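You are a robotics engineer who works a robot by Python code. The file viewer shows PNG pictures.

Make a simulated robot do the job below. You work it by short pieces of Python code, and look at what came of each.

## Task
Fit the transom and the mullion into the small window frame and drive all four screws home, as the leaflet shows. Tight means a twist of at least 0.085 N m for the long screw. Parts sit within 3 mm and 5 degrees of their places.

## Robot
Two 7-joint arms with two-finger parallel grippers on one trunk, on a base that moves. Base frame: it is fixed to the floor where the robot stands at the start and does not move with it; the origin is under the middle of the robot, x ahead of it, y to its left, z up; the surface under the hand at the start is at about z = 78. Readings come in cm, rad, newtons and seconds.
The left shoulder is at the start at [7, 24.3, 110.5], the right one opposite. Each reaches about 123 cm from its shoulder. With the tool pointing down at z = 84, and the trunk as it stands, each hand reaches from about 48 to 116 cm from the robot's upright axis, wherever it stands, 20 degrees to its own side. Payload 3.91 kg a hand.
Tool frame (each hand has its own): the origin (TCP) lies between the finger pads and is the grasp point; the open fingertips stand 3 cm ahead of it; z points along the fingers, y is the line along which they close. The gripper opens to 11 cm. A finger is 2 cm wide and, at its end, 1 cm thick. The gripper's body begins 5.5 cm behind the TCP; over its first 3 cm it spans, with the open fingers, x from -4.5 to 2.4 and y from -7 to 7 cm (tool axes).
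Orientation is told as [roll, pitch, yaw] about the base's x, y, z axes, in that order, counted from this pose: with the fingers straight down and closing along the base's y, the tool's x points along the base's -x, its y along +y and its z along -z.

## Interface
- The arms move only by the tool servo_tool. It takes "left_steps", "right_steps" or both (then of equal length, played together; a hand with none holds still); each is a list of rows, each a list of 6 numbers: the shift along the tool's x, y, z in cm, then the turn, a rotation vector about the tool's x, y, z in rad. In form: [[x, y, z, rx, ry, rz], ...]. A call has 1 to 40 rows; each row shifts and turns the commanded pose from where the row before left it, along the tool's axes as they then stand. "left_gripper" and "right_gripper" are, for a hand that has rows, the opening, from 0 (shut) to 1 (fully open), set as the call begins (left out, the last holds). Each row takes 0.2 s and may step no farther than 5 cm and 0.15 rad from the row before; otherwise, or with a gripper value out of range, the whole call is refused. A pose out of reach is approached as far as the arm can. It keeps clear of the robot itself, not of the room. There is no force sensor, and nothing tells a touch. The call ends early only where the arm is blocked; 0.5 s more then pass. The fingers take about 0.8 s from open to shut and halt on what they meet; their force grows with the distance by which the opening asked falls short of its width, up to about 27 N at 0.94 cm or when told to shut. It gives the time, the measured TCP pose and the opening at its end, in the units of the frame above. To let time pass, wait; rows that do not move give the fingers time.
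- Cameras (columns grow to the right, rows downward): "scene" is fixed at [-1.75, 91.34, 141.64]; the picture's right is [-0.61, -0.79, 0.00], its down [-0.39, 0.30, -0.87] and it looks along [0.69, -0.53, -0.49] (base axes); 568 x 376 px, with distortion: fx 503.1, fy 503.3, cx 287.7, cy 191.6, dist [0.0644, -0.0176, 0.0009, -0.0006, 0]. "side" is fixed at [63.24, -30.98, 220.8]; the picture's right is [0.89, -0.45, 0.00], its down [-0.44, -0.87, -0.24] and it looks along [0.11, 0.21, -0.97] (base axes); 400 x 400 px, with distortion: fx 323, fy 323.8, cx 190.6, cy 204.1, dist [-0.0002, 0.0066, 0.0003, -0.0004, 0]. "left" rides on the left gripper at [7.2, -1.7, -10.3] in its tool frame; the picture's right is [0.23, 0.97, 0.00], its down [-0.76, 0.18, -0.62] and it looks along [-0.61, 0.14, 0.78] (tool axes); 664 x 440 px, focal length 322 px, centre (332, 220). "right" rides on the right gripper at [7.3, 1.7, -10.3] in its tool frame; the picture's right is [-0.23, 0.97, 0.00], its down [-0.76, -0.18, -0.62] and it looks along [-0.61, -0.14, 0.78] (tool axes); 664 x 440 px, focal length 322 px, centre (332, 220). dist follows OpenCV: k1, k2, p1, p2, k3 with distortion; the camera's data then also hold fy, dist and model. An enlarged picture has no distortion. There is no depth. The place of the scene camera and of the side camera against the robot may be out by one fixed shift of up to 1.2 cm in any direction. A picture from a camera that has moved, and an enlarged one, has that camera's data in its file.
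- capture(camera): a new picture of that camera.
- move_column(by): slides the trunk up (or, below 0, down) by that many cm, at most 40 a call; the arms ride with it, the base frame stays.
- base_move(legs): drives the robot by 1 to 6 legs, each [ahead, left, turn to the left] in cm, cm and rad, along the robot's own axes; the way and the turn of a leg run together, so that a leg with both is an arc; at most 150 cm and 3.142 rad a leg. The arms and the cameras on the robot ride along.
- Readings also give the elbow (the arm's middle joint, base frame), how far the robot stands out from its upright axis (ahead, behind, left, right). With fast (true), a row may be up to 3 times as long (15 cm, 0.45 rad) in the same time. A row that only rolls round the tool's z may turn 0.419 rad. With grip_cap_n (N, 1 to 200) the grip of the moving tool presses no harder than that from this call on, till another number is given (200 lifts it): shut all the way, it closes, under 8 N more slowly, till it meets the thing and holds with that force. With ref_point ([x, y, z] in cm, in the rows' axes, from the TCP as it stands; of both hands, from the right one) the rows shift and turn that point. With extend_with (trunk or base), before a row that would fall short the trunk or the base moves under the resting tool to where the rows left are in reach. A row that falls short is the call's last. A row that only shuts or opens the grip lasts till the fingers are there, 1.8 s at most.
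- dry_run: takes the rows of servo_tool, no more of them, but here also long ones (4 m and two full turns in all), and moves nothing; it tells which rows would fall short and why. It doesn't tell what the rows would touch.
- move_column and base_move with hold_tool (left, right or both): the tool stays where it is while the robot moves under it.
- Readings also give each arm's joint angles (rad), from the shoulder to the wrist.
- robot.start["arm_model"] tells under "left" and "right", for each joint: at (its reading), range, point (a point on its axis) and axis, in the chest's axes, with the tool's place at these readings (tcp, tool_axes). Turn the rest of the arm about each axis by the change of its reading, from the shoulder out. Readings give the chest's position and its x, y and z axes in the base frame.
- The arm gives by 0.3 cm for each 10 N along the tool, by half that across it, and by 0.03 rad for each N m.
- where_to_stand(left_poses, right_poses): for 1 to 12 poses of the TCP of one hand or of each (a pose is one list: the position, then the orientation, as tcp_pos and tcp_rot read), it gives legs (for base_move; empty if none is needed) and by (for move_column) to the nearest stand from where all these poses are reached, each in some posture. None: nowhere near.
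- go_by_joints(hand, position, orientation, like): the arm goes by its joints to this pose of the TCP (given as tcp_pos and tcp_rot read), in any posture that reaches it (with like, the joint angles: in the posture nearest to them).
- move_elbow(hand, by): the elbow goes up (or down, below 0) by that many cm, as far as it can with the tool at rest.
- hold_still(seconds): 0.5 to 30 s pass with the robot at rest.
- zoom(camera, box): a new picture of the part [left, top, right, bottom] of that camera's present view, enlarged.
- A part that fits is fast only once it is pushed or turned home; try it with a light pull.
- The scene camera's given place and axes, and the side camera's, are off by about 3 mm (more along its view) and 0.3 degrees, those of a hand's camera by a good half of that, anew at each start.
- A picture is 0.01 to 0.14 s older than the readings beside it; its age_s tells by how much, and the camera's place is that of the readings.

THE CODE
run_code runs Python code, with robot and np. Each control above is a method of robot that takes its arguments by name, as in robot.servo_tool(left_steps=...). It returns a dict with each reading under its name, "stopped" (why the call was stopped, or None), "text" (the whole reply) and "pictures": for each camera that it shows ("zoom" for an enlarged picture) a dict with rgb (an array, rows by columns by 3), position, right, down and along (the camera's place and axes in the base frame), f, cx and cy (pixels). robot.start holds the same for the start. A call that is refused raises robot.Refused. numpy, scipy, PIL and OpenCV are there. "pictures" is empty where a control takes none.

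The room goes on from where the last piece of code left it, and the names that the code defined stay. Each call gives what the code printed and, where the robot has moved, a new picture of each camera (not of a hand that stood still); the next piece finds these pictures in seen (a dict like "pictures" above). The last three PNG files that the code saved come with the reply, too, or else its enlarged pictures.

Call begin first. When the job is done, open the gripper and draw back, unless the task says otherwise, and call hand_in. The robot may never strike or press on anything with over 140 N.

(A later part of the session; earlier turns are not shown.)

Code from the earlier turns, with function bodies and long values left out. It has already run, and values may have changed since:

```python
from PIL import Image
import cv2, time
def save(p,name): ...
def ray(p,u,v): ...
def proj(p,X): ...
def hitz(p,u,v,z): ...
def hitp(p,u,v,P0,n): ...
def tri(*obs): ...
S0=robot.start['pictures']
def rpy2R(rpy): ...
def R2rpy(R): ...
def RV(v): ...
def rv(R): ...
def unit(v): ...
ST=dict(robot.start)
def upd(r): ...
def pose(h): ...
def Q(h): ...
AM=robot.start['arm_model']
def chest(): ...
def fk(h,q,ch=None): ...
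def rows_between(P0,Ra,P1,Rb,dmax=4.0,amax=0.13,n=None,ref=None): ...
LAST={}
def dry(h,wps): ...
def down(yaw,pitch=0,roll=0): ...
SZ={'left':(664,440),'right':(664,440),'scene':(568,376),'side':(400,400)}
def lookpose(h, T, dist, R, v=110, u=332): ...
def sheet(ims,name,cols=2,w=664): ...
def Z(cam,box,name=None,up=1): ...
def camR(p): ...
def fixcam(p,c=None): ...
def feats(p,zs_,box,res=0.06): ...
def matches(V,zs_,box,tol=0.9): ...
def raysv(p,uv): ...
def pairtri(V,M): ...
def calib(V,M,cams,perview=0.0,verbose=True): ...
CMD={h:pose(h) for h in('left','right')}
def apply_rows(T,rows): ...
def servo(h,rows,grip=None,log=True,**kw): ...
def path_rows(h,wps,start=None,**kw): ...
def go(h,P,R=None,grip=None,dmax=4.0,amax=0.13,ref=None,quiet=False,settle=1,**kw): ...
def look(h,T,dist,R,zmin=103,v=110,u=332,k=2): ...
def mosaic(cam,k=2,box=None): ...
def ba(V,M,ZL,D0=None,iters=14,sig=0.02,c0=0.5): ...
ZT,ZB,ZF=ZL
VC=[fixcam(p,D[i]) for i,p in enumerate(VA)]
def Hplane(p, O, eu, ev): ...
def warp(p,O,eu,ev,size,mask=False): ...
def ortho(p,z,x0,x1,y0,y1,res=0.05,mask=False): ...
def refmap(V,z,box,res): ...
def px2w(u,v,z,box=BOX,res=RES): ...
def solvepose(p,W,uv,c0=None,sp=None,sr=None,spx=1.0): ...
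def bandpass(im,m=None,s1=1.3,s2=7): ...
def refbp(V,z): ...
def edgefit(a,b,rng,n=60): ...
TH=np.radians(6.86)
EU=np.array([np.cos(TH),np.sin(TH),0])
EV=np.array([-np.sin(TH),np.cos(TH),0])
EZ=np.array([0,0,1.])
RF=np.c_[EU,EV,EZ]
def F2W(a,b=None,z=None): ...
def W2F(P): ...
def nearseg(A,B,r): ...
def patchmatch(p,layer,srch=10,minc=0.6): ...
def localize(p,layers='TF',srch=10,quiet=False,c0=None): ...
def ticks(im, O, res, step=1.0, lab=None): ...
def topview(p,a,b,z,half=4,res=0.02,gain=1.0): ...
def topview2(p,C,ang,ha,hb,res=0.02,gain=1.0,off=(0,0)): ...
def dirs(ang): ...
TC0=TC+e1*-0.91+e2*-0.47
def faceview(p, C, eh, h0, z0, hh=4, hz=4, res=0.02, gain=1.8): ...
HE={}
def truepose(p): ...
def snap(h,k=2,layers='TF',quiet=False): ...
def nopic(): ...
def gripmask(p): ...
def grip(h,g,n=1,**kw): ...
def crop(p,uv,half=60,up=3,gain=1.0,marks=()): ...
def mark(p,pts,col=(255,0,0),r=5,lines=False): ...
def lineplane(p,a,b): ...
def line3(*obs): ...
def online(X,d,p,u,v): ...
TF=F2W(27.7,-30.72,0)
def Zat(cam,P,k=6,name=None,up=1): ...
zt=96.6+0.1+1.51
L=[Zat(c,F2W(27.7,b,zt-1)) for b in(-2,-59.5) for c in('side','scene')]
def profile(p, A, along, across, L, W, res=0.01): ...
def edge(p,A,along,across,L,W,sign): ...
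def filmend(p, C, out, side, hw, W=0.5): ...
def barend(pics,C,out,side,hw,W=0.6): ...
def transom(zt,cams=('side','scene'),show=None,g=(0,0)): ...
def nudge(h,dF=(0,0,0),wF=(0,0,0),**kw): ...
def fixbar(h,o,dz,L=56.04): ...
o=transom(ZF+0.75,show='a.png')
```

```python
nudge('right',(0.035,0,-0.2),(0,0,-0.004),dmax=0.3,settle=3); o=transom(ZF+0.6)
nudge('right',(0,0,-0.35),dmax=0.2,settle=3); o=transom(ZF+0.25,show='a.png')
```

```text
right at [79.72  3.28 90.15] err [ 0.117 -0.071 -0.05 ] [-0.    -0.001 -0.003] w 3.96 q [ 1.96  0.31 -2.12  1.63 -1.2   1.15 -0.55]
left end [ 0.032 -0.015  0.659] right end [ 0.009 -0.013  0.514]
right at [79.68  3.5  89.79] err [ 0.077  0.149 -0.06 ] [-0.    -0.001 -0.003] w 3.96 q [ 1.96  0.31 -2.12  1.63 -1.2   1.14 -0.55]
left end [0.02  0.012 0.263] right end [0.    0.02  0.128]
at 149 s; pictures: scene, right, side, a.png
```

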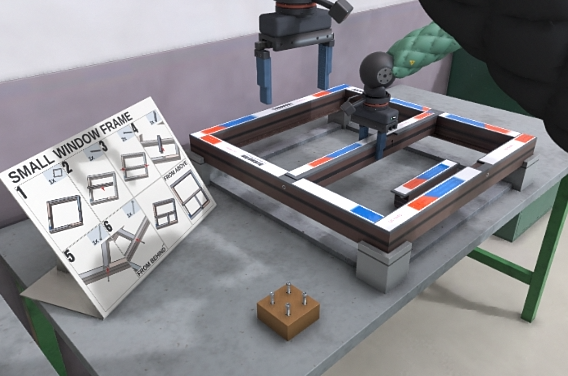

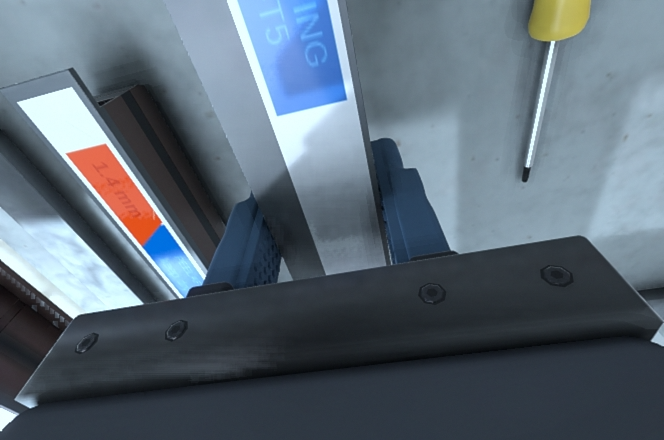

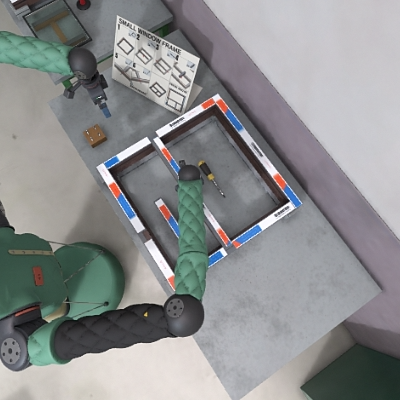

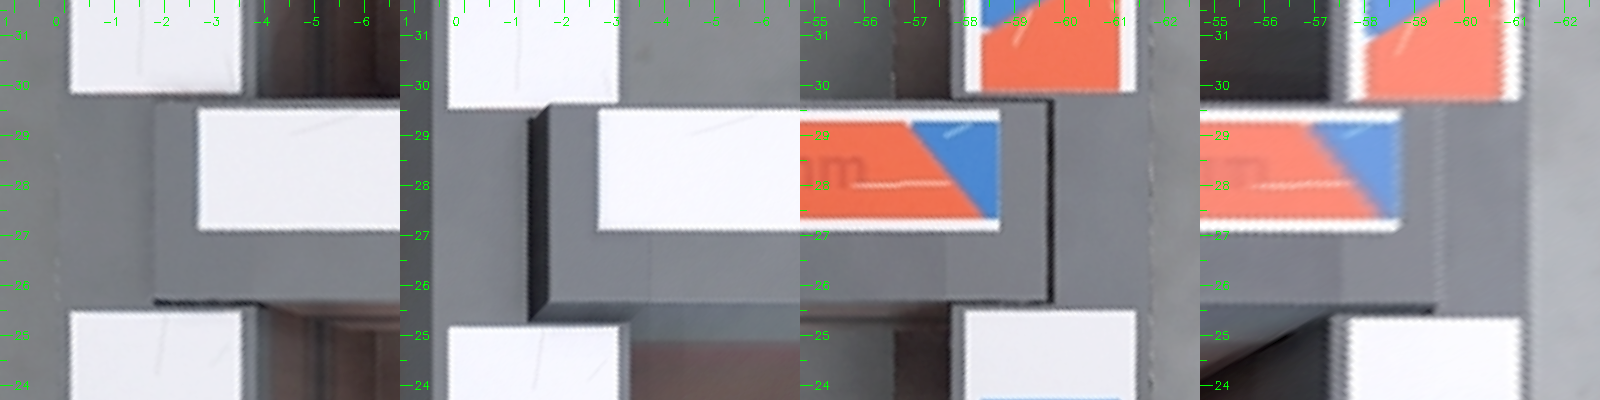

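```python
nudge('right',(0,0,-0.5),dmax=0.15,settle=3); o=transom(ZF+0.02)
grip('right',0.62); grip('right',0.62,2)
nudge('right',(0,0,14),dmax=2.5)
o=transom(ZF,show='a.png')
```

```text
right at [79.81  3.25 89.64] err [ 0.207 -0.101  0.29 ] [-0.002  0.001 -0.003] w 3.96 q [ 1.96  0.3  -2.12  1.63 -1.2   1.15 -0.55]
left end [ 0.067 -0.06   0.003] right end [ 0.039 -0.028  0.009]
right grip 6.8
right grip 6.8
right at [ 79.83   3.26 103.35] err [ 0.227 -0.091  0.   ] [-0.002  0.001 -0.005] w 6.8 q [ 2.08  0.33 -2.03  1.6  -1.09  1.3  -0.6 ]
left end [ 0.068 -0.061  0.004] right end [ 0.034 -0.029  0.013]
at 154 s; pictures: scene, right, side, a.png
```

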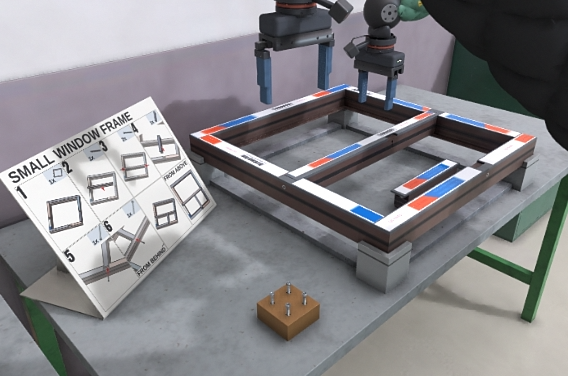

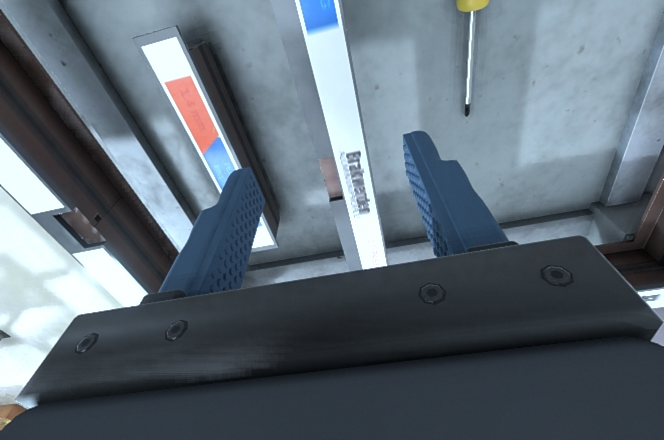

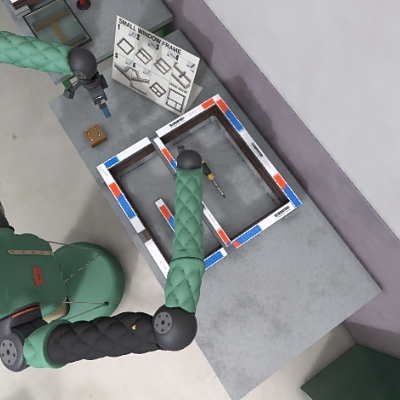

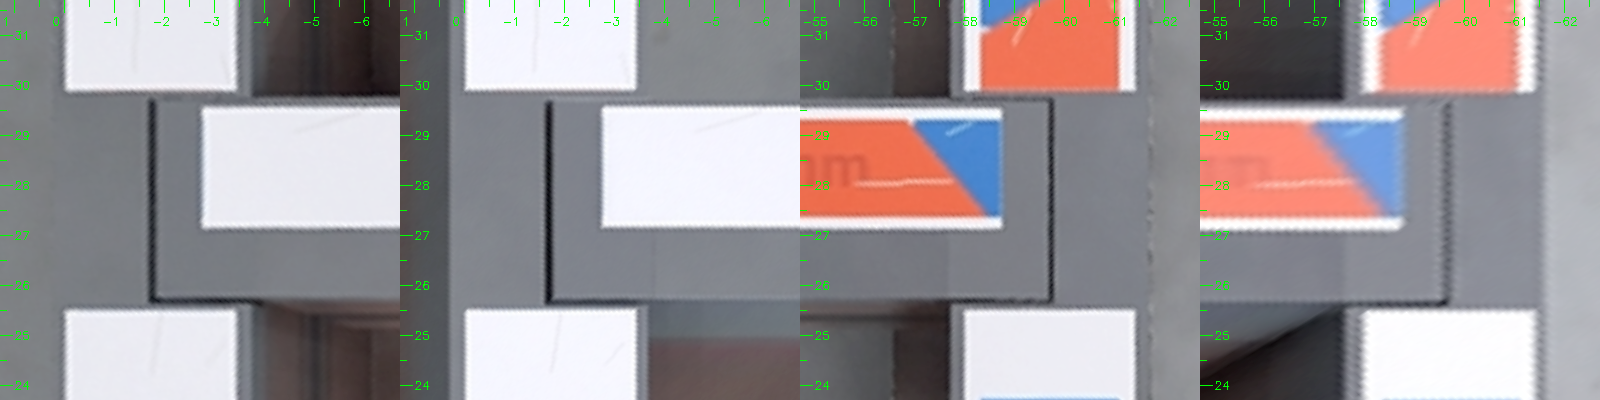

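```python
zb=Zat('scene',[53,51,82.5],6,None,1.5); Image.fromarray(zb['rgb']).save('b.png')
BC=np.array([53,51,83.6])
sheet([topview2(q,BC,0,5,5,res=0.025) for q in(VC[22],VC[23],zb)],'a.png',cols=3,w=400)
```

```text
at 154 s; pictures: b.png, a.png
```

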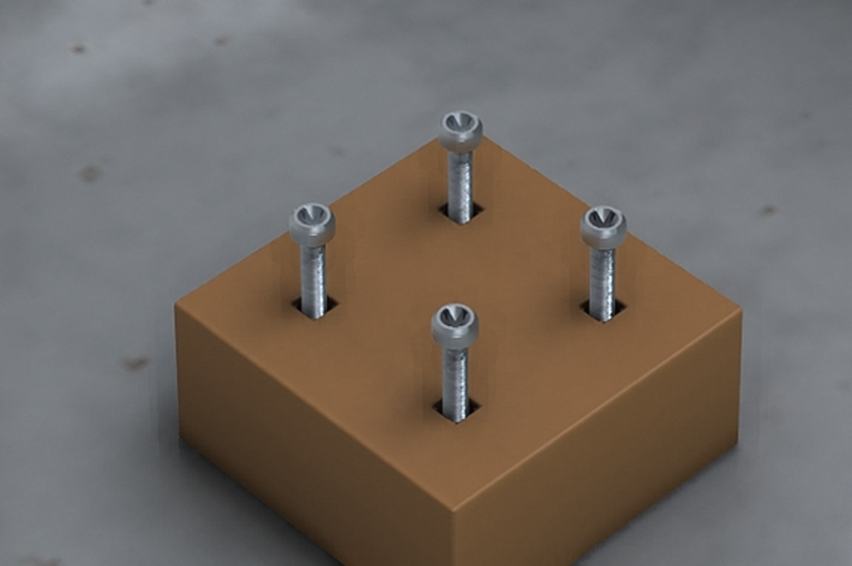

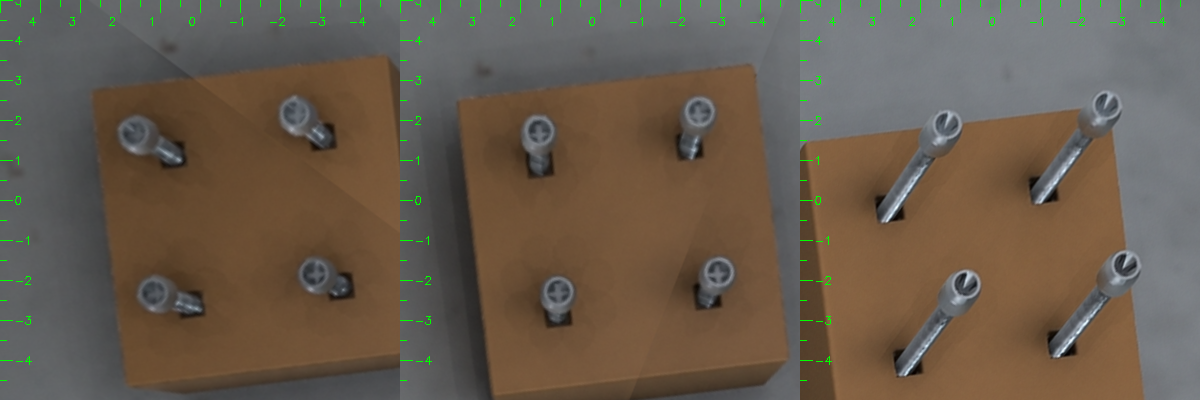

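```python
def o2w(u,v,C=BC,h=5,res=0.025): return np.array([C[0]+h-(v-.5)*res,C[1]+h-(u-.5)*res,C[2]])
SC=[];SB=[]
for a,b,c,hb,hc in[((134,132),(138,130),(312.5,212.5),(140,165),(315,306)),((294,113),(299,112),(461,120),(291,146),(461,211)),((152,294),(157,292),(455,314),(158,313),(457,410)),((314,273),(319,271),(604,215.5),(309,295),(604,309))]:
    X,e=tri((VC[22],*proj(VC[22],o2w(*a))),(VC[23],*proj(VC[23],o2w(*b))),(zb,*c)); Y,e2=tri((VC[23],*proj(VC[23],o2w(*hb))),(zb,*hc)); print(X,e,Y,e2); SC.append(X);SB.append(Y)
n_=unit(np.cross(EZ,SC[2]-zb['position']))
sheet([faceview(zb,SC[2],n_,0,82.7,1.6,1.6,res=0.008,gain=1.1),faceview(zb,SC[0],n_,0,82.7,1.6,1.6,res=0.008,gain=1.1)],'a.png',cols=2,w=400)
```

```text
[54.626 52.528 83.945] [0.022 0.033 0.016] [54.613 52.517 81.59 ] [0.001 0.001]
[55.082 48.559 83.953] [0.015 0.025 0.013] [55.143 48.499 81.549] [0.011 0.011]
[50.622 52.071 83.966] [0.021 0.021 0.014] [50.673 52.023 81.523] [0.02 0.02]
[51.142 48.068 83.935] [0.011 0.018 0.009] [51.167 48.005 81.518] [0.004 0.004]
at 154 s; pictures: a.png
```

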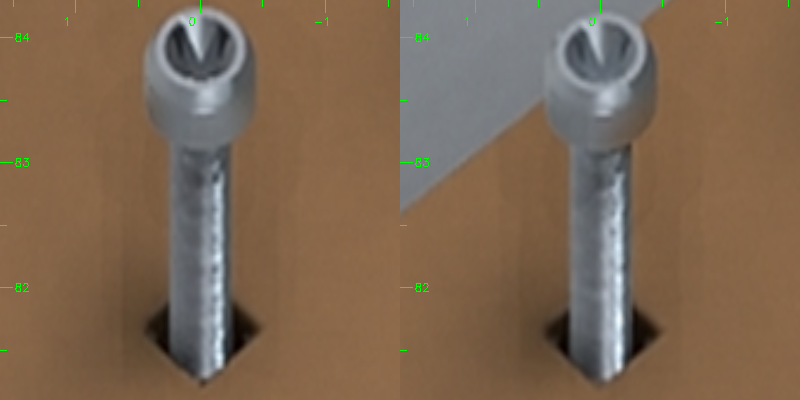

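```python
def Rgrip(hd,al):
    z=np.sin(al)*hd-np.cos(al)*EZ; x=np.cos(al)*hd+np.sin(al)*EZ; return np.c_[x,np.cross(z,x),z]
def Rins(d,al):
    z=np.cos(al)*d-np.sin(al)*EZ; x=-np.sin(al)*d-np.cos(al)*EZ; return np.c_[x,np.cross(z,x),z]
AL=np.radians(58); HT=np.array([-0.25,0,2.42])   # where the head's middle shall sit in the tool frame
Rg=Rgrip(-EV,AL); Pg=SC[0]-EZ*0.23-Rg@HT
pre=Pg-Rg[:,2]*3+EZ*3
print(Pg,pre)
wps=[([55,52,108],down(TH-np.pi/2)),([52,58,97],Rg),(pre,Rg),(Pg,Rg)]
print(dry('left',wps))
HL=F2W(27.71,0.28,89.52); Ri=Rins(-EV,AL)
print(dry('left',wps+[(Pg+EZ*12,Rg),(HL+EV*7-Ri@HT,Ri),(HL+EV*1-Ri@HT,Ri)]))
go('left',*wps[0],grip=0.22); go('left',*wps[1]); print(ST['left_elbow']); nopic()
```

```text
[54.396 54.434 85.21 ] [54.093 56.96  89.8  ]
every row is in reach
left hand would fall short: row 12, 13, 14 (row 12: joint 5, 7 at its end (1 is at the shoulder); short by 6.1 cm and 0.785 rad; another posture of the arm reaches the last pose; with extend_with the robot looks for a place from which the rows are in reach)
left at [ 54.76  52.   108.24] err [-0.24  0.    0.24] [-0.003 -0.     0.002] w 2.48 q [-0.06  1.76  0.31  2.13  1.86 -1.67 -0.84]
left at [ 52.69  55.88 100.88] err [ 0.69 -2.12  3.88] [-0.063  0.513  0.935] w 2.48 q [ 0.12  0.73  0.71  2.17  1.61 -1.88 -3.  ]
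[14.25, 62.01, 72.44]
at 162 s; pictures: scene, left, side, n.png
```

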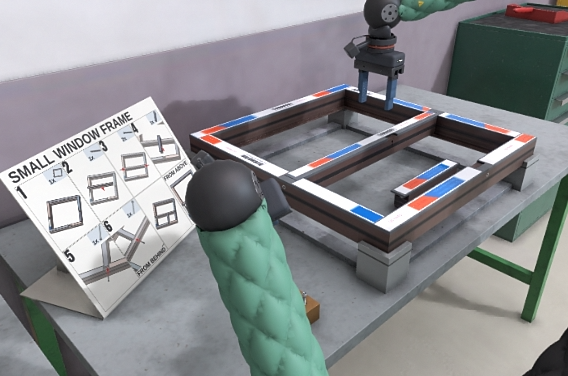

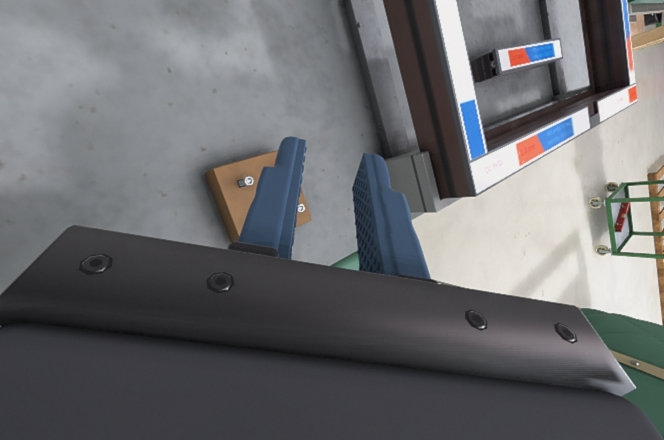

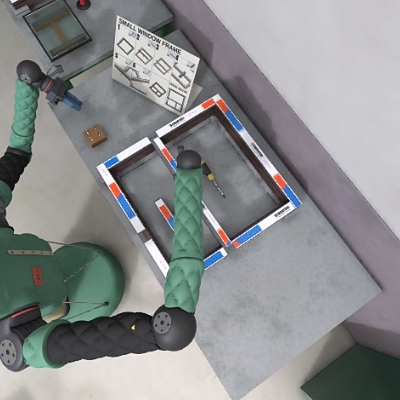

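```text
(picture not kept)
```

```python
print(LAST['r']['text'])
CMD['left']=pose('left')
def ik(h,P,R,q0,ch=None,iters=80,elbow=None):
    lo,hi=np.array(AM[h]['range']).T; q=np.clip(np.array(q0,float),lo,hi); ch=ch or chest()
    for it in range(iters):
        p,Rt,pts,ax=fk(h,q,ch); e=np.r_[(P-p)/30,rv(R@Rt.T)]
        if np.linalg.norm(e)<1e-4: return q
        J=np.vstack([np.cross(ax,p-pts).T/30,ax.T]); dq=J.T@np.linalg.solve(J@J.T+1e-3*np.eye(6),e)
        q=np.clip(q+dq*min(1,0.4/np.abs(dq).max()),lo,hi)
    return None
def margin(h,q):
    lo,hi=np.array(AM[h]['range']).T; return np.minimum(q-lo,hi-q).min()
def postures(h,P,R,ch=None,n=40,seed=0,top=8):
    rng=np.random.default_rng(seed); lo,hi=np.array(AM[h]['range']).T; out=[]
    for i in range(n):
        q=ik(h,P,R,lo+(hi-lo)*(0.1+0.8*rng.random(7)),ch,iters=50)
        if q is not None and all(np.abs(q-o).max()>0.3 for o in out): out.append(q)
    out.sort(key=lambda q:-margin(h,q))
    for q in out[:top]: print(np.round(q,2),'margin %.2f'%margin(h,q),'elbow',fk(h,q,ch)[2][3].round(0))
    return out
t0=time.time()
for nm,hd in(('-b',-EV),('diag',unit(EU-EV)),('+a',EU)):
    R=Rgrip(hd,AL); print(nm); postures('left',SC[0]-EZ*0.23-R@HT,R,n=25)
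print('insert'); postures('left',HL+EV*1-Ri@HT,Ri,n=25); print(time.time()-t0)
```

```text
clock: 161.7
left_tcp_pos: [52.69, 55.88, 100.88]
left_tcp_rot: [0.578, 0.681, 3.09]
left_grip_width: 2.48
left_joint angles: [0.12, 0.733, 0.714, 2.171, 1.607, -1.876, -3.002]
left_elbow: [14.25, 62.01, 72.44]
left hand out of reach, approached as far as the arm can: row 17 (row 17: joint 7 at its end (1 is at the shoulder); short by 0.3 cm and 0.07 rad)
right_tcp_pos: [79.8, 3.24, 103.35]
right_tcp_rot: [-0.001, 0.001, -1.453]
right_grip_width: 6.8
right_joint angles: [2.077, 0.332, -2.032, 1.6, -1.091, 1.3, -0.597]
right_elbow: [53.05, -38.98, 134.26]
left joints allow a turn about the tool's z of: [0.0, -5.934]
trunk travel left (down, up): [-55.0, 39.0]
robot x, y, heading: [0.18, 0.33, 0.0]
stands out: [85.8, 27.0, 73.8, 47.4]
chest position: [0.86, 0.46, 110.47]
chest axes: [[1.0, -0.0003, -0.0077], [0.0003, 1.0, -0.0034], [0.0077, 0.0034, 1.0]]
-b
[-0.22  1.94 -0.41  1.91 -0.07  0.97 -2.1 ] margin 0.61 elbow [ 14.  76. 127.]
[ 0.16  1.75 -0.62  1.91 -0.36  1.02 -1.83] margin 0.61 elbow [  9.  78. 118.]
[-0.51  1.27  0.44  1.91 -0.86  1.31 -1.4 ] margin 0.61 elbow [ 3. 77. 96.]
[ 1.91  1.69 -2.17  1.91 -0.64  1.14 -1.59] margin 0.40 elbow [  5.  79. 107.]
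[-0.18  0.94  0.42  1.91  2.01 -1.63  1.95] margin 0.38 elbow [ 5. 69. 80.]
[ 0.31  1.72 -0.73  1.91  2.73 -1.04  1.35] margin 0.13 elbow [  8.  78. 117.]
[ 2.35  0.5   2.53  1.91  0.87  1.32 -2.94] margin 0.03 elbow [ 42.  52. 141.]
[ 0.06  0.61  0.55  1.91 -1.35  2.01 -1.06] margin 0.00 elbow [13. 57. 68.]
diag
[ 0.07  2.03 -0.79  2.2  -2.25 -0.32  0.53] margin 0.31 elbow [  8.  74. 132.]
[-0.2   0.56  0.68  2.2   1.42 -1.45  2.53] margin 0.31 elbow [ 1. 55. 66.]
[ 1.74  1.89 -2.04  2.2  -1.15  0.46 -0.77] margin 0.31 elbow [ -7.  77. 106.]
[ 1.42  1.86 -1.79  2.2  -0.99  0.36 -0.9 ] margin 0.31 elbow [ -5.  77. 111.]
[ 0.33  1.94 -0.95  2.2   0.42  0.23 -2.18] margin 0.31 elbow [  4.  76. 127.]
[ 0.48  1.9  -1.06  2.2   0.1   0.21 -1.89] margin 0.31 elbow [  2.  77. 124.]
[-0.31  0.66  0.66  2.2  -1.66  1.31 -0.59] margin 0.31 elbow [-3. 59. 70.]
[ 2.15  2.   -2.31  2.2  -1.34  0.64 -0.65] margin 0.26 elbow [-8. 75. 97.]
+a
[-0.6   0.91  0.53  2.45 -2.63  1.01  0.66] margin 0.06 elbow [-8. 68. 83.]
[-0.38  0.64  0.52  2.45 -2.57  1.19  0.34] margin 0.06 elbow [-6. 58. 70.]
[-0.09  0.22  0.63  2.45 -2.59  1.47 -0.12] margin 0.06 elbow [ 5. 38. 58.]
[ 1.85  1.86 -2.21  2.45  0.28 -0.81 -1.9 ] margin 0.06 elbow [ -4.  77. 105.]
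[ 1.43  1.8  -1.86  2.45  0.19 -0.78 -1.73] margin 0.06 elbow [ -2.  78. 111.]
[ 0.84  1.8  -1.34  2.45  0.08 -0.76 -1.52] margin 0.06 elbow [  1.  78. 117.]
[-0.12  2.04 -0.61  2.45 -0.24 -0.79 -0.94] margin 0.06 elbow [ 13.  74. 132.]
[-0.93  1.16  0.67  2.45  0.39 -0.87 -2.13] margin 0.06 elbow [-7. 75. 97.]
insert
[ 1.22  1.14 -1.18  1.79  1.86 -1.3  -0.87] margin 0.71 elbow [ 32.  72. 103.]
[ 0.83  0.98 -0.61  1.79  1.66 -1.56 -0.82] margin 0.45 elbow [33. 68. 91.]
[ 0.77  0.93 -0.52  1.79 -1.53  1.62  2.32] margin 0.38 elbow [33. 67. 89.]
[-0.8   2.28  0.4   1.79 -0.48  0.76  1.77] margin 0.28 elbow [ 36.  64. 133.]
[ 0.64  0.67 -0.17  1.79  1.39 -1.93 -0.84] margin 0.08 elbow [35. 57. 78.]
[ 2.25  0.96 -2.57  1.79 -0.68  0.83  1.91] margin 0.00 elbow [ 34.  68. 129.]
[ 2.25 -0.14  2.57  1.79 -1.94 -1.22 -2.61] margin 0.00 elbow [ 51.  19. 142.]
[ 0.62  0.59 -0.09  1.79 -1.82  2.01  2.28] margin 0.00 elbow [36. 54. 76.]
2.2760353088378906
at 162 s; pictures: none, as the robot has not moved
```

```python
class Short(Exception): pass
def servo(h,rows,grip=None,log=True,**kw):
    r=None
    for i in range(0,len(rows),40):
        a={h+'_steps':rows[i:i+40]}
        if grip is not None: a[h+'_gripper']=float(grip)
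        r=upd(robot.servo_tool(**a,**kw)); LAST['r']=r
        if r['stopped'] or 'out of reach' in r['text']:
            CMD[h]=pose(h); print(r['text']); raise Short(str(r['stopped']))
        CMD[h]=apply_rows(CMD[h],rows[i:i+40])
    return r
LEAF=np.array([[86.4,84,104.2],[107.3,49,104.6],[95.8,40.6,78.1],[74,76.8,78.1]])
LP=np.array([LEAF[0]*(1-s)*(1-t)+LEAF[1]*s*(1-t)+LEAF[2]*s*t+LEAF[3]*(1-s)*t for s in np.linspace(0,1,25) for t in np.linspace(0,1,18)])
def boxd(p,lo,hi): return np.linalg.norm(np.maximum(np.maximum(np.array(lo)-p,p-np.array(hi)),0),axis=-1)
def envd(W):
    p=W2F(W); d={'table':boxd(p,[-5,-108,74],[74,48,78.1]),
     'frame':np.min([boxd(p,[-.3,-3.7,85],[63.7,.3,91.1]),boxd(p,[-.3,-61.7,85],[63.7,-57.7,91.1]),boxd(p,[-.3,-61.7,85],[3.7,.3,91.1]),boxd(p,[59.7,-61.7,85],[63.7,.3,91.1]),boxd(p,[25.7,-60,85],[29.7,0,91.1])],0),
     'jig':np.min([boxd(p,[a-4,b-4,78],[a+4,b+4,87]) for a in(2,61.5) for b in(-2,-59.5)],0),
     'leaf':np.linalg.norm(W[:,None]-LP[None],axis=2).min(1),'wall':np.maximum(77-p[:,0],0)}
    return d
def armpts(h,q,ch=None,extra=()):
    P,R,pts,_=fk(h,q,ch); s=1 if h=='right' else -1
    T=[(x,y,z,1.0) for x in(-3.5,1.4) for y in(-6,0,6) for z in(-6.5,-9)]+[(8,2*s,-11.3,2.6),(0,0,-13,4.5),(0,0,-19,5)]+list(extra)
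    W=[P+R@np.array(t[:3]) for t in T]; r=[t[3] for t in T]
    for t in np.linspace(0,1,8): W.append(pts[3]*(1-t)+pts[5]*t); r.append(7-2.5*t)
    for t in np.linspace(0.3,1,5): W.append(pts[1]*(1-t)+pts[3]*t); r.append(7)
    return np.array(W),np.array(r)
def clear(h,q,ch=None,extra=()):
    W,r=armpts(h,q,ch,extra); d={k:(v-r).min() for k,v in envd(W).items()}
    o='left' if h=='right' else 'right'; W2,r2=armpts(o,Q(o),None,[(0,0,0,4)]); d['arm']=(np.linalg.norm(W[:,None]-W2[None],axis=2)-r[:,None]-r2[None]).min()
    return d
def jpath(h,q0,q1,extra=((0,0,0,6),)):
    ds=[clear(h,q0+(q1-q0)*t,extra=extra) for t in np.linspace(0,1,15)]; return {k:round(min(d[k] for d in ds),1) for k in ds[0]}
def gojoint(h,P,R,like,check=4,extra=((0,0,0,6),)):
    q1=ik(h,np.array(P,float),R,like); c=jpath(h,Q(h),q1,extra); print('to',q1.round(2),c)
    if min(c.values())<check: raise Short('too near')
    r=upd(robot.go_by_joints(hand=h,position=[float(v) for v in P],orientation=[float(v) for v in R2rpy(R)],like=[float(v) for v in q1])); LAST['r']=r
    p,Rm=pose(h); CMD[h]=(np.array(P,float),R) if np.linalg.norm(p-P)<0.6 else pose(h)
    print(h,'at',p,'err',p-np.array(P),rv(Rm@R.T),'q',Q(h).round(2),'elbow',ST[h+'_elbow']); return r
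go('left',[50,56,114],CMD['left'][1]@RV([0,0,-0.5]))
gojoint('left',[50,57,108],Rg,[-0.22,1.94,-0.41,1.91,-0.07,0.97,-2.1]);
```

```text
left at [ 50.03  56.04 114.02] err [0.03 0.04 0.02] [ 0.     0.002 -0.004] w 2.48 q [ 0.06  1.06  0.78  2.15  1.88 -1.72 -2.35]
to [ 0.15  2.25 -0.61  1.96  0.11  1.23 -2.03] {'table': np.float64(20.7), 'frame': np.float64(21.8), 'jig': np.float64(24.4), 'leaf': np.float64(26.8), 'wall': np.float64(44.0), 'arm': np.float64(30.8)}
left at [ 49.98  56.88 108.02] err [-0.02 -0.12  0.02] [-0.003  0.003 -0.003] q [ 0.24  2.22 -0.64  1.98  0.05  1.23 -1.97] elbow [2.67, 68.92, 141.05]
at 169 s; pictures: scene, left, side
```

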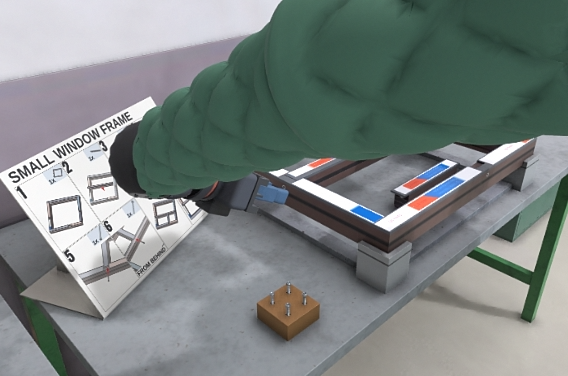

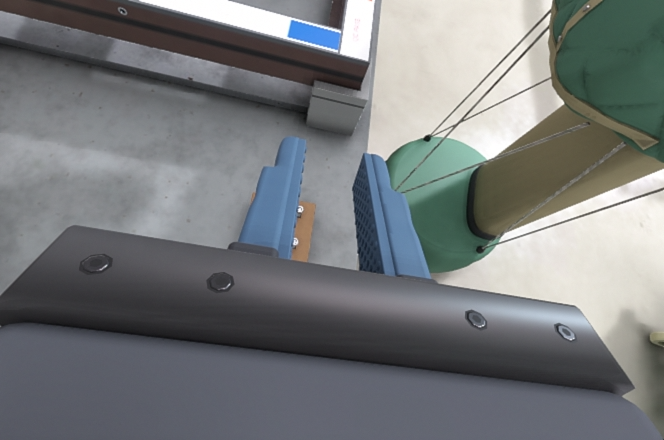

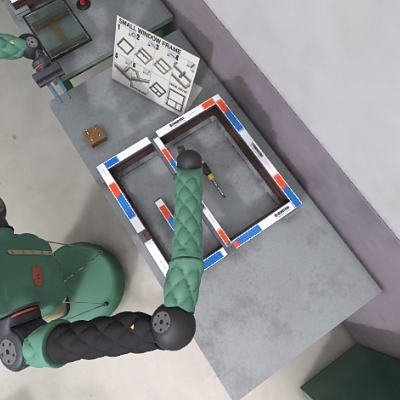

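```python
def jpath(h,q0,q1,extra=((0,0,0,6),)):
    ds=[clear(h,q0+(q1-q0)*t,extra=extra) for t in np.linspace(0,1,15)]; return {k:round(float(min(d[k] for d in ds)),1) for k in ds[0]}
print(dry('left',[(pre,Rg),(Pg,Rg)]))
go('left',pre,Rg,dmax=3)
pre2=Pg-Rg[:,2]*1.6+EZ*0.8
go('left',pre2,Rg,dmax=1,settle=3)
p=snap('left',3)
P,R=truepose(p); print('head in tool',R.T@(SC[0]-EZ*0.23-P))
q=mark(p,np.array(SC+[P+R@np.array([x,y*1.24,3]) for x in(-1,1) for y in(-1,1)]),r=4)
Image.fromarray(crop(q,(1000,560),half=260,up=1.6)['rgb']).save('a.png')
Zat('scene',SC[0],6,'b.png',1.2);
```

```text
every row is in reach
left at [54.18 56.81 89.89] err [ 0.087 -0.15   0.09 ] [-0.003  0.003 -0.003] w 2.48 q [-0.    1.96 -0.55  1.91 -0.11  1.05 -2.03]
left at [54.19 55.65 86.75] err [-0.044 -0.131 -0.108] [-0.003  0.003 -0.003] w 2.48 q [-0.04  1.91 -0.52  1.91 -0.15  1.01 -2.02]
loc left [58, 0] inl 52 med px 0.43 d [ 0.12 -0.06  0.09  0.15  0.09 -0.02] sd [0.023 0.025 0.014]
 true-cmd [-0.073 -0.221  0.056] [-0.4   0.19 -0.19]
head in tool [-1.104 -0.112  4.291]
at 173 s; pictures: scene, left, side, a.png, b.png
```

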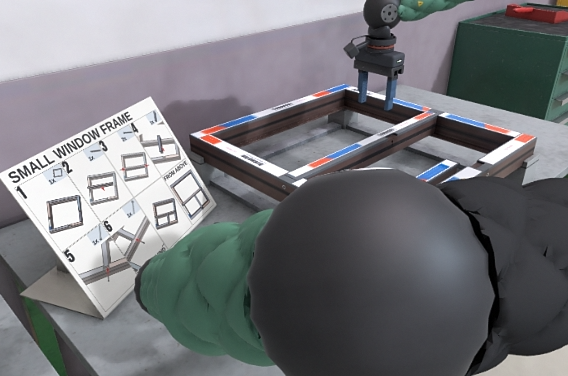

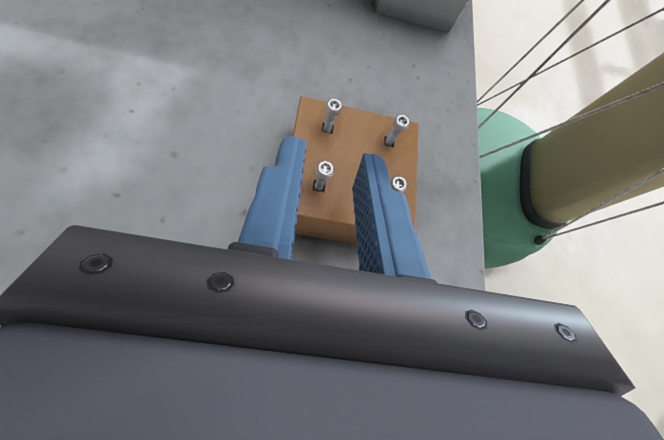

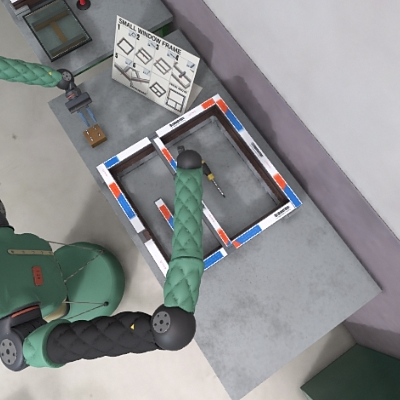

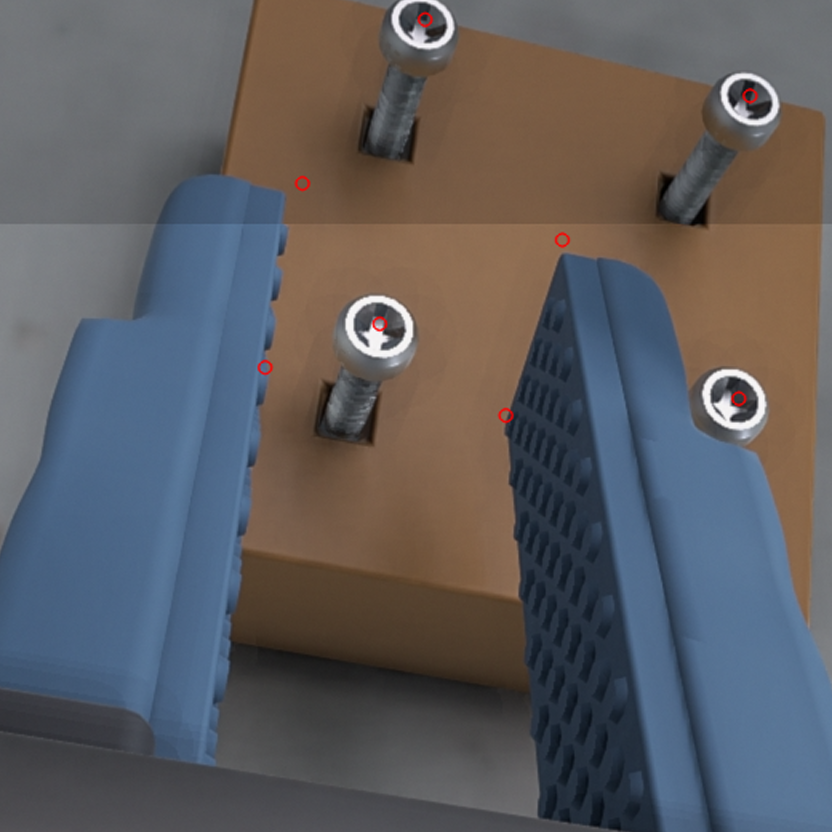

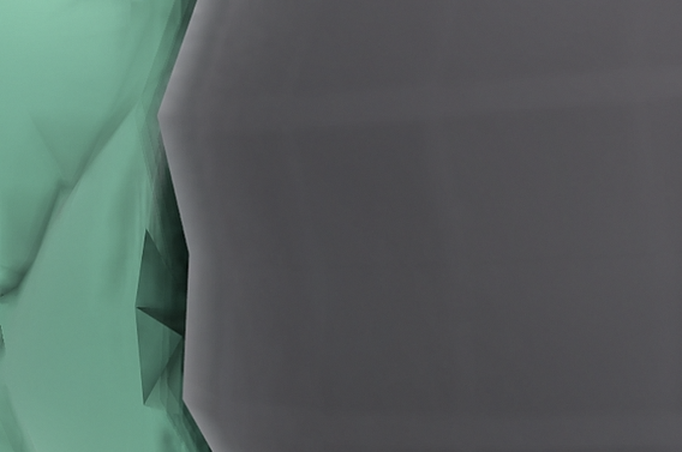

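```python
HT=np.array([-0.3,-0.03,2.3])
def shift_to(h,p,Wpt,T,**kw):
    P,R=truepose(p); d=np.array(Wpt)-(P+R@np.array(T)); return go(h,CMD[h][0]+d,**kw)
shift_to('left',p,SC[0]-EZ*0.23,HT,dmax=0.5,settle=3)
p=snap('left',3); P,R=truepose(p); print('head in tool',R.T@(SC[0]-EZ*0.23-P))
c1=crop(p,(1000,560),half=200,up=1.5)['rgb']
grip('left',0.1);grip('left',0); grip('left',0,2)
p=snap('left',3); P,R=truepose(p); print('head in tool',R.T@(SC[0]-EZ*0.23-P)); pgl=p
c2=crop(p,(1000,560),half=200,up=1.5)['rgb']
sheet([c1,c2],'a.png',w=600)
```

```text
left at [54.48 54.48 85.16] err [ 0.018 -0.05   0.034] [-0.003  0.003 -0.003] w 2.48 q [-0.09  1.88 -0.48  1.92 -0.17  0.98 -2.01]
loc left [41, 0] inl 36 med px 0.46 d [ 0.1   0.    0.05  0.09  0.06 -0.01] sd [0.027 0.029 0.017]
 true-cmd [-0.023 -0.171  0.109] [-0.43  0.24 -0.22]
head in tool [-0.323  0.025  2.364]
left grip 1.09
left grip 0.8
left grip 0.79
loc left [46, 0] inl 43 med px 0.35 d [ 0.05 -0.14  0.18  0.15  0.11 -0.05] sd [0.025 0.026 0.016]
 true-cmd [-0.047 -0.151  0.096] [-0.27  0.14 -0.07]
head in tool [-0.296  0.007  2.378]
at 177 s; pictures: scene, left, side, a.png
```

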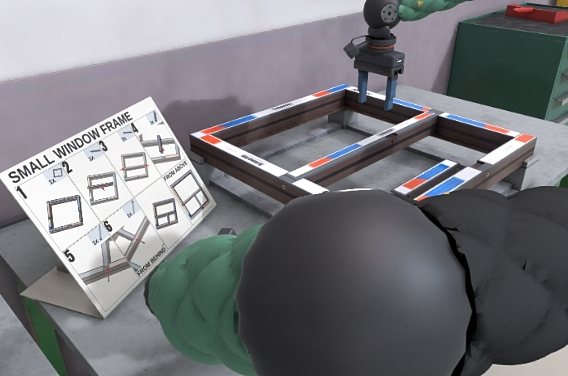

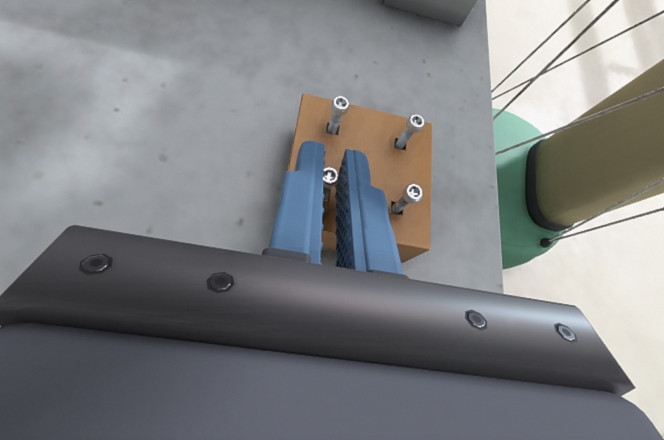

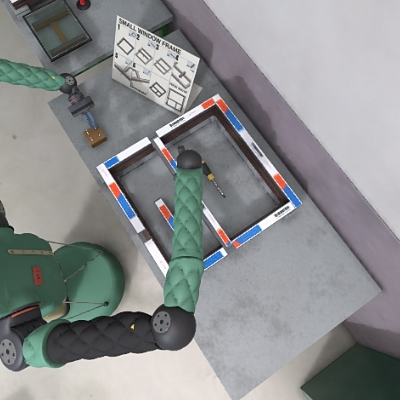

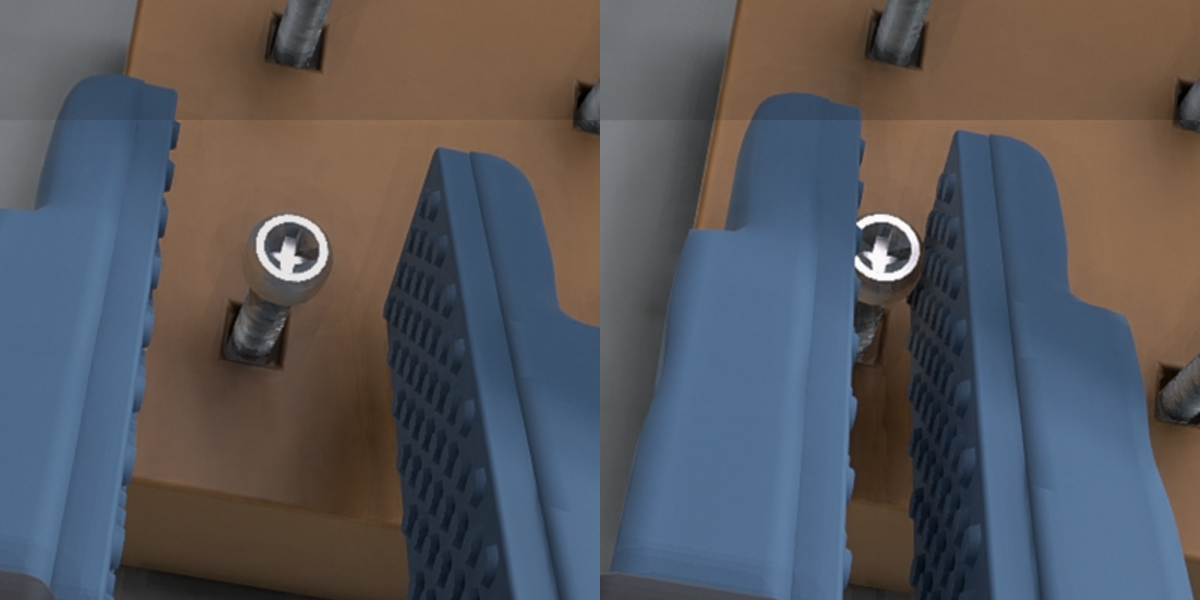

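```python
nudge('left',(0,0,4.5),dmax=0.5); nudge('left',(0,0,8),dmax=2,settle=2)
z1=Z('left',[277,140,387,213],'a.png',1.2)
# right hand as an observer
Ro=down(np.pi/2+TH)@RV([0,-0.55,0]); Hd=CMD['left'][0]+CMD['left'][1]@HT
Po=lookpose('right',Hd-EZ*2,30,Ro,v=100); print(Hd,Po); postures('right',Po,Ro,n=20,top=5)
print(dry('right',[(Po,Ro)]))
```

```text
left at [54.5  54.56 89.56] err [ 0.038  0.03  -0.066] [0.    0.001 0.001] w 0.79 q [-0.02  1.95 -0.51  1.94 -0.12  1.   -2.  ]
left at [54.47 54.58 97.64] err [0.008 0.05  0.014] [-0.002  0.001 -0.   ] w 0.79 q [ 0.07  2.04 -0.52  1.96 -0.06  1.07 -1.96]
[54.705 52.755 96.153] [ 55.55   41.687 108.679]
[ 2.06 -0.06 -1.77  1.65  2.12 -0.79 -0.12] margin 0.35 elbow [ 55. -17. 135.]
[ 1.32 -0.18 -1.06  1.65  1.33 -1.58  0.  ] margin 0.22 elbow [ 58. -11.  99.]
[ 2.62 -0.34 -2.3   1.65  0.44  0.57  1.96] margin 0.06 elbow [ 34.  -3. 153.]
[ 2.57 -0.3  -2.26  1.65 -2.86 -0.54 -1.06] margin 0.00 elbow [ 36.  -5. 152.]
[ 2.4  -0.18 -2.09  1.65  2.86 -0.54 -0.63] margin 0.00 elbow [ 44. -11. 148.]
right hand would fall short: row 4 (row 4: joint 7 at its end (1 is at the shoulder); short by 1.3 cm and 0.087 rad; another posture of the arm reaches the last pose; with extend_with the robot looks for a place from which the rows are in reach)
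at 180 s; pictures: scene, left, side, a.png
```

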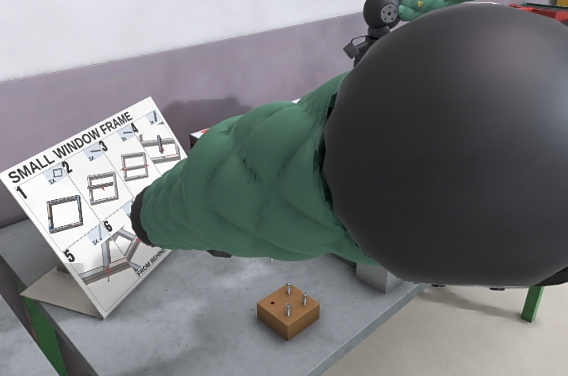

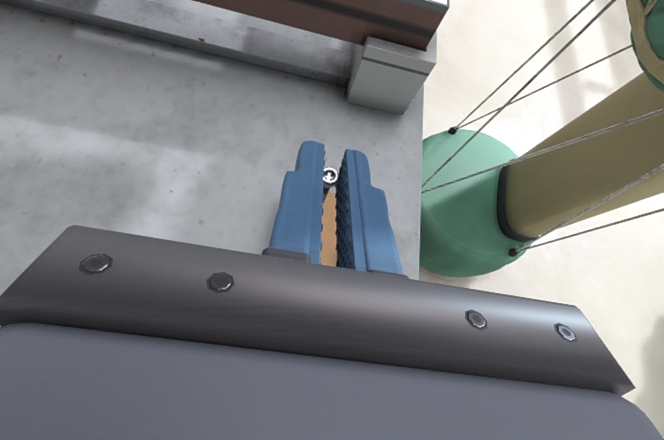

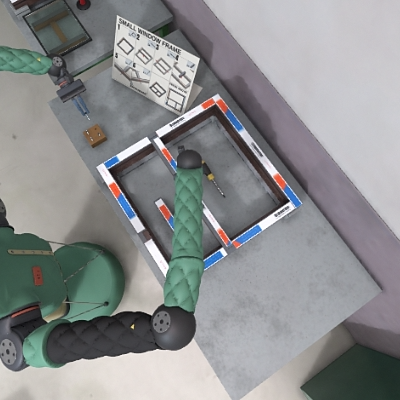

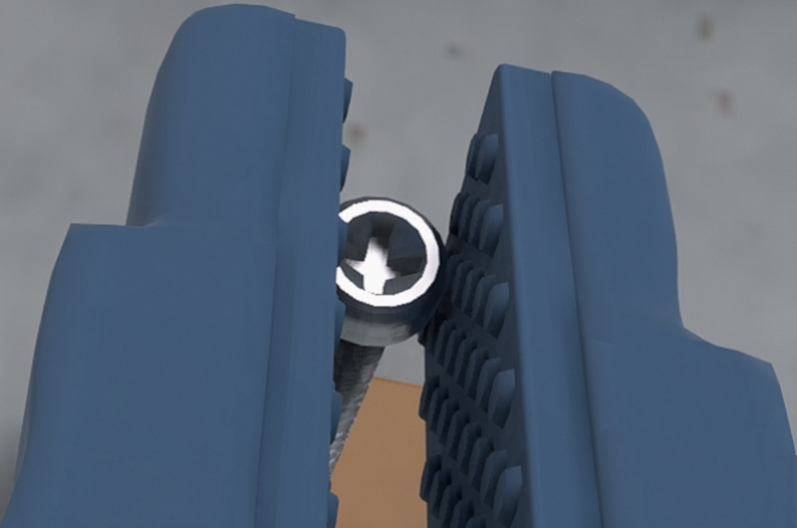

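```python
go('left',[55,55,110],dmax=3)
Pi_=HL+EV*8.5-Ri@HT
gojoint('left',Pi_+EZ*16-EU*6,Ri,[-0.8,2.28,0.4,1.79,-0.48,0.76,1.77])
print(dry('left',[(Pi_,Ri),(HL+EV*1-Ri@HT,Ri)]))
print(clear('left',ik('left',Pi_,Ri,Q('left'))))
```

```text
left at [ 55.    54.82 110.07] err [ 0.   -0.18  0.07] [-0.003  0.002 -0.001] w 0.79 q [ 0.17  2.16 -0.47  1.93  0.02  1.21 -1.85]
to [-0.4   2.17  0.26  1.86 -0.52  1.02  1.85] {'table': 23.2, 'frame': 13.0, 'jig': 21.0, 'leaf': 26.0, 'wall': 48.3, 'arm': 25.8}
left at [ 68.86  43.05 107.24] err [-0.013 -0.083 -0.072] [ 0.     0.003 -0.002] q [-0.35  2.17  0.22  1.88 -0.5   1.02  1.84] elbow [21.22, 68.37, 138.48]
every row is in reach
{'table': np.float64(15.95565606110271), 'frame': np.float64(11.892566766457293), 'jig': np.float64(20.455562681659906), 'leaf': np.float64(15.429149944891194), 'wall': np.float64(42.25970691556113), 'arm': np.float64(33.70081928944289)}
at 188 s; pictures: scene, left, side
```

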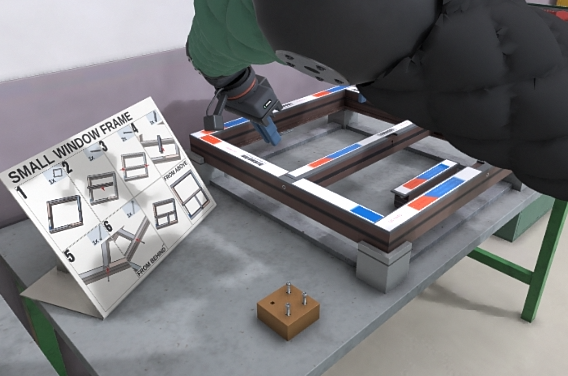

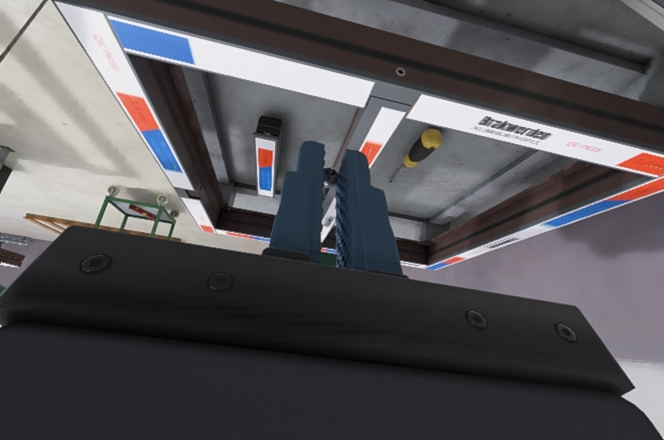

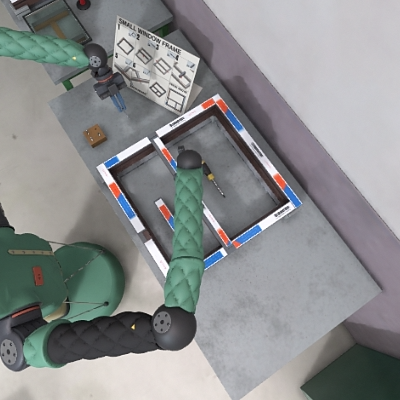

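```python
go('left',Pi_,Ri,dmax=2.5,settle=3)
a1=Zat('scene',HL+EV*4,6,'a.png',1.6); a2=Zat('side',HL+EV*4,6,'b.png',2)
```

```text
left at [74.75 43.68 91.55] err [-0.08  -0.17   0.238] [-0.002  0.001 -0.   ] w 0.79 q [-0.72  2.2   0.31  1.77 -0.49  0.84  1.68]
at 190 s; pictures: scene, left, side, a.png, b.png
```

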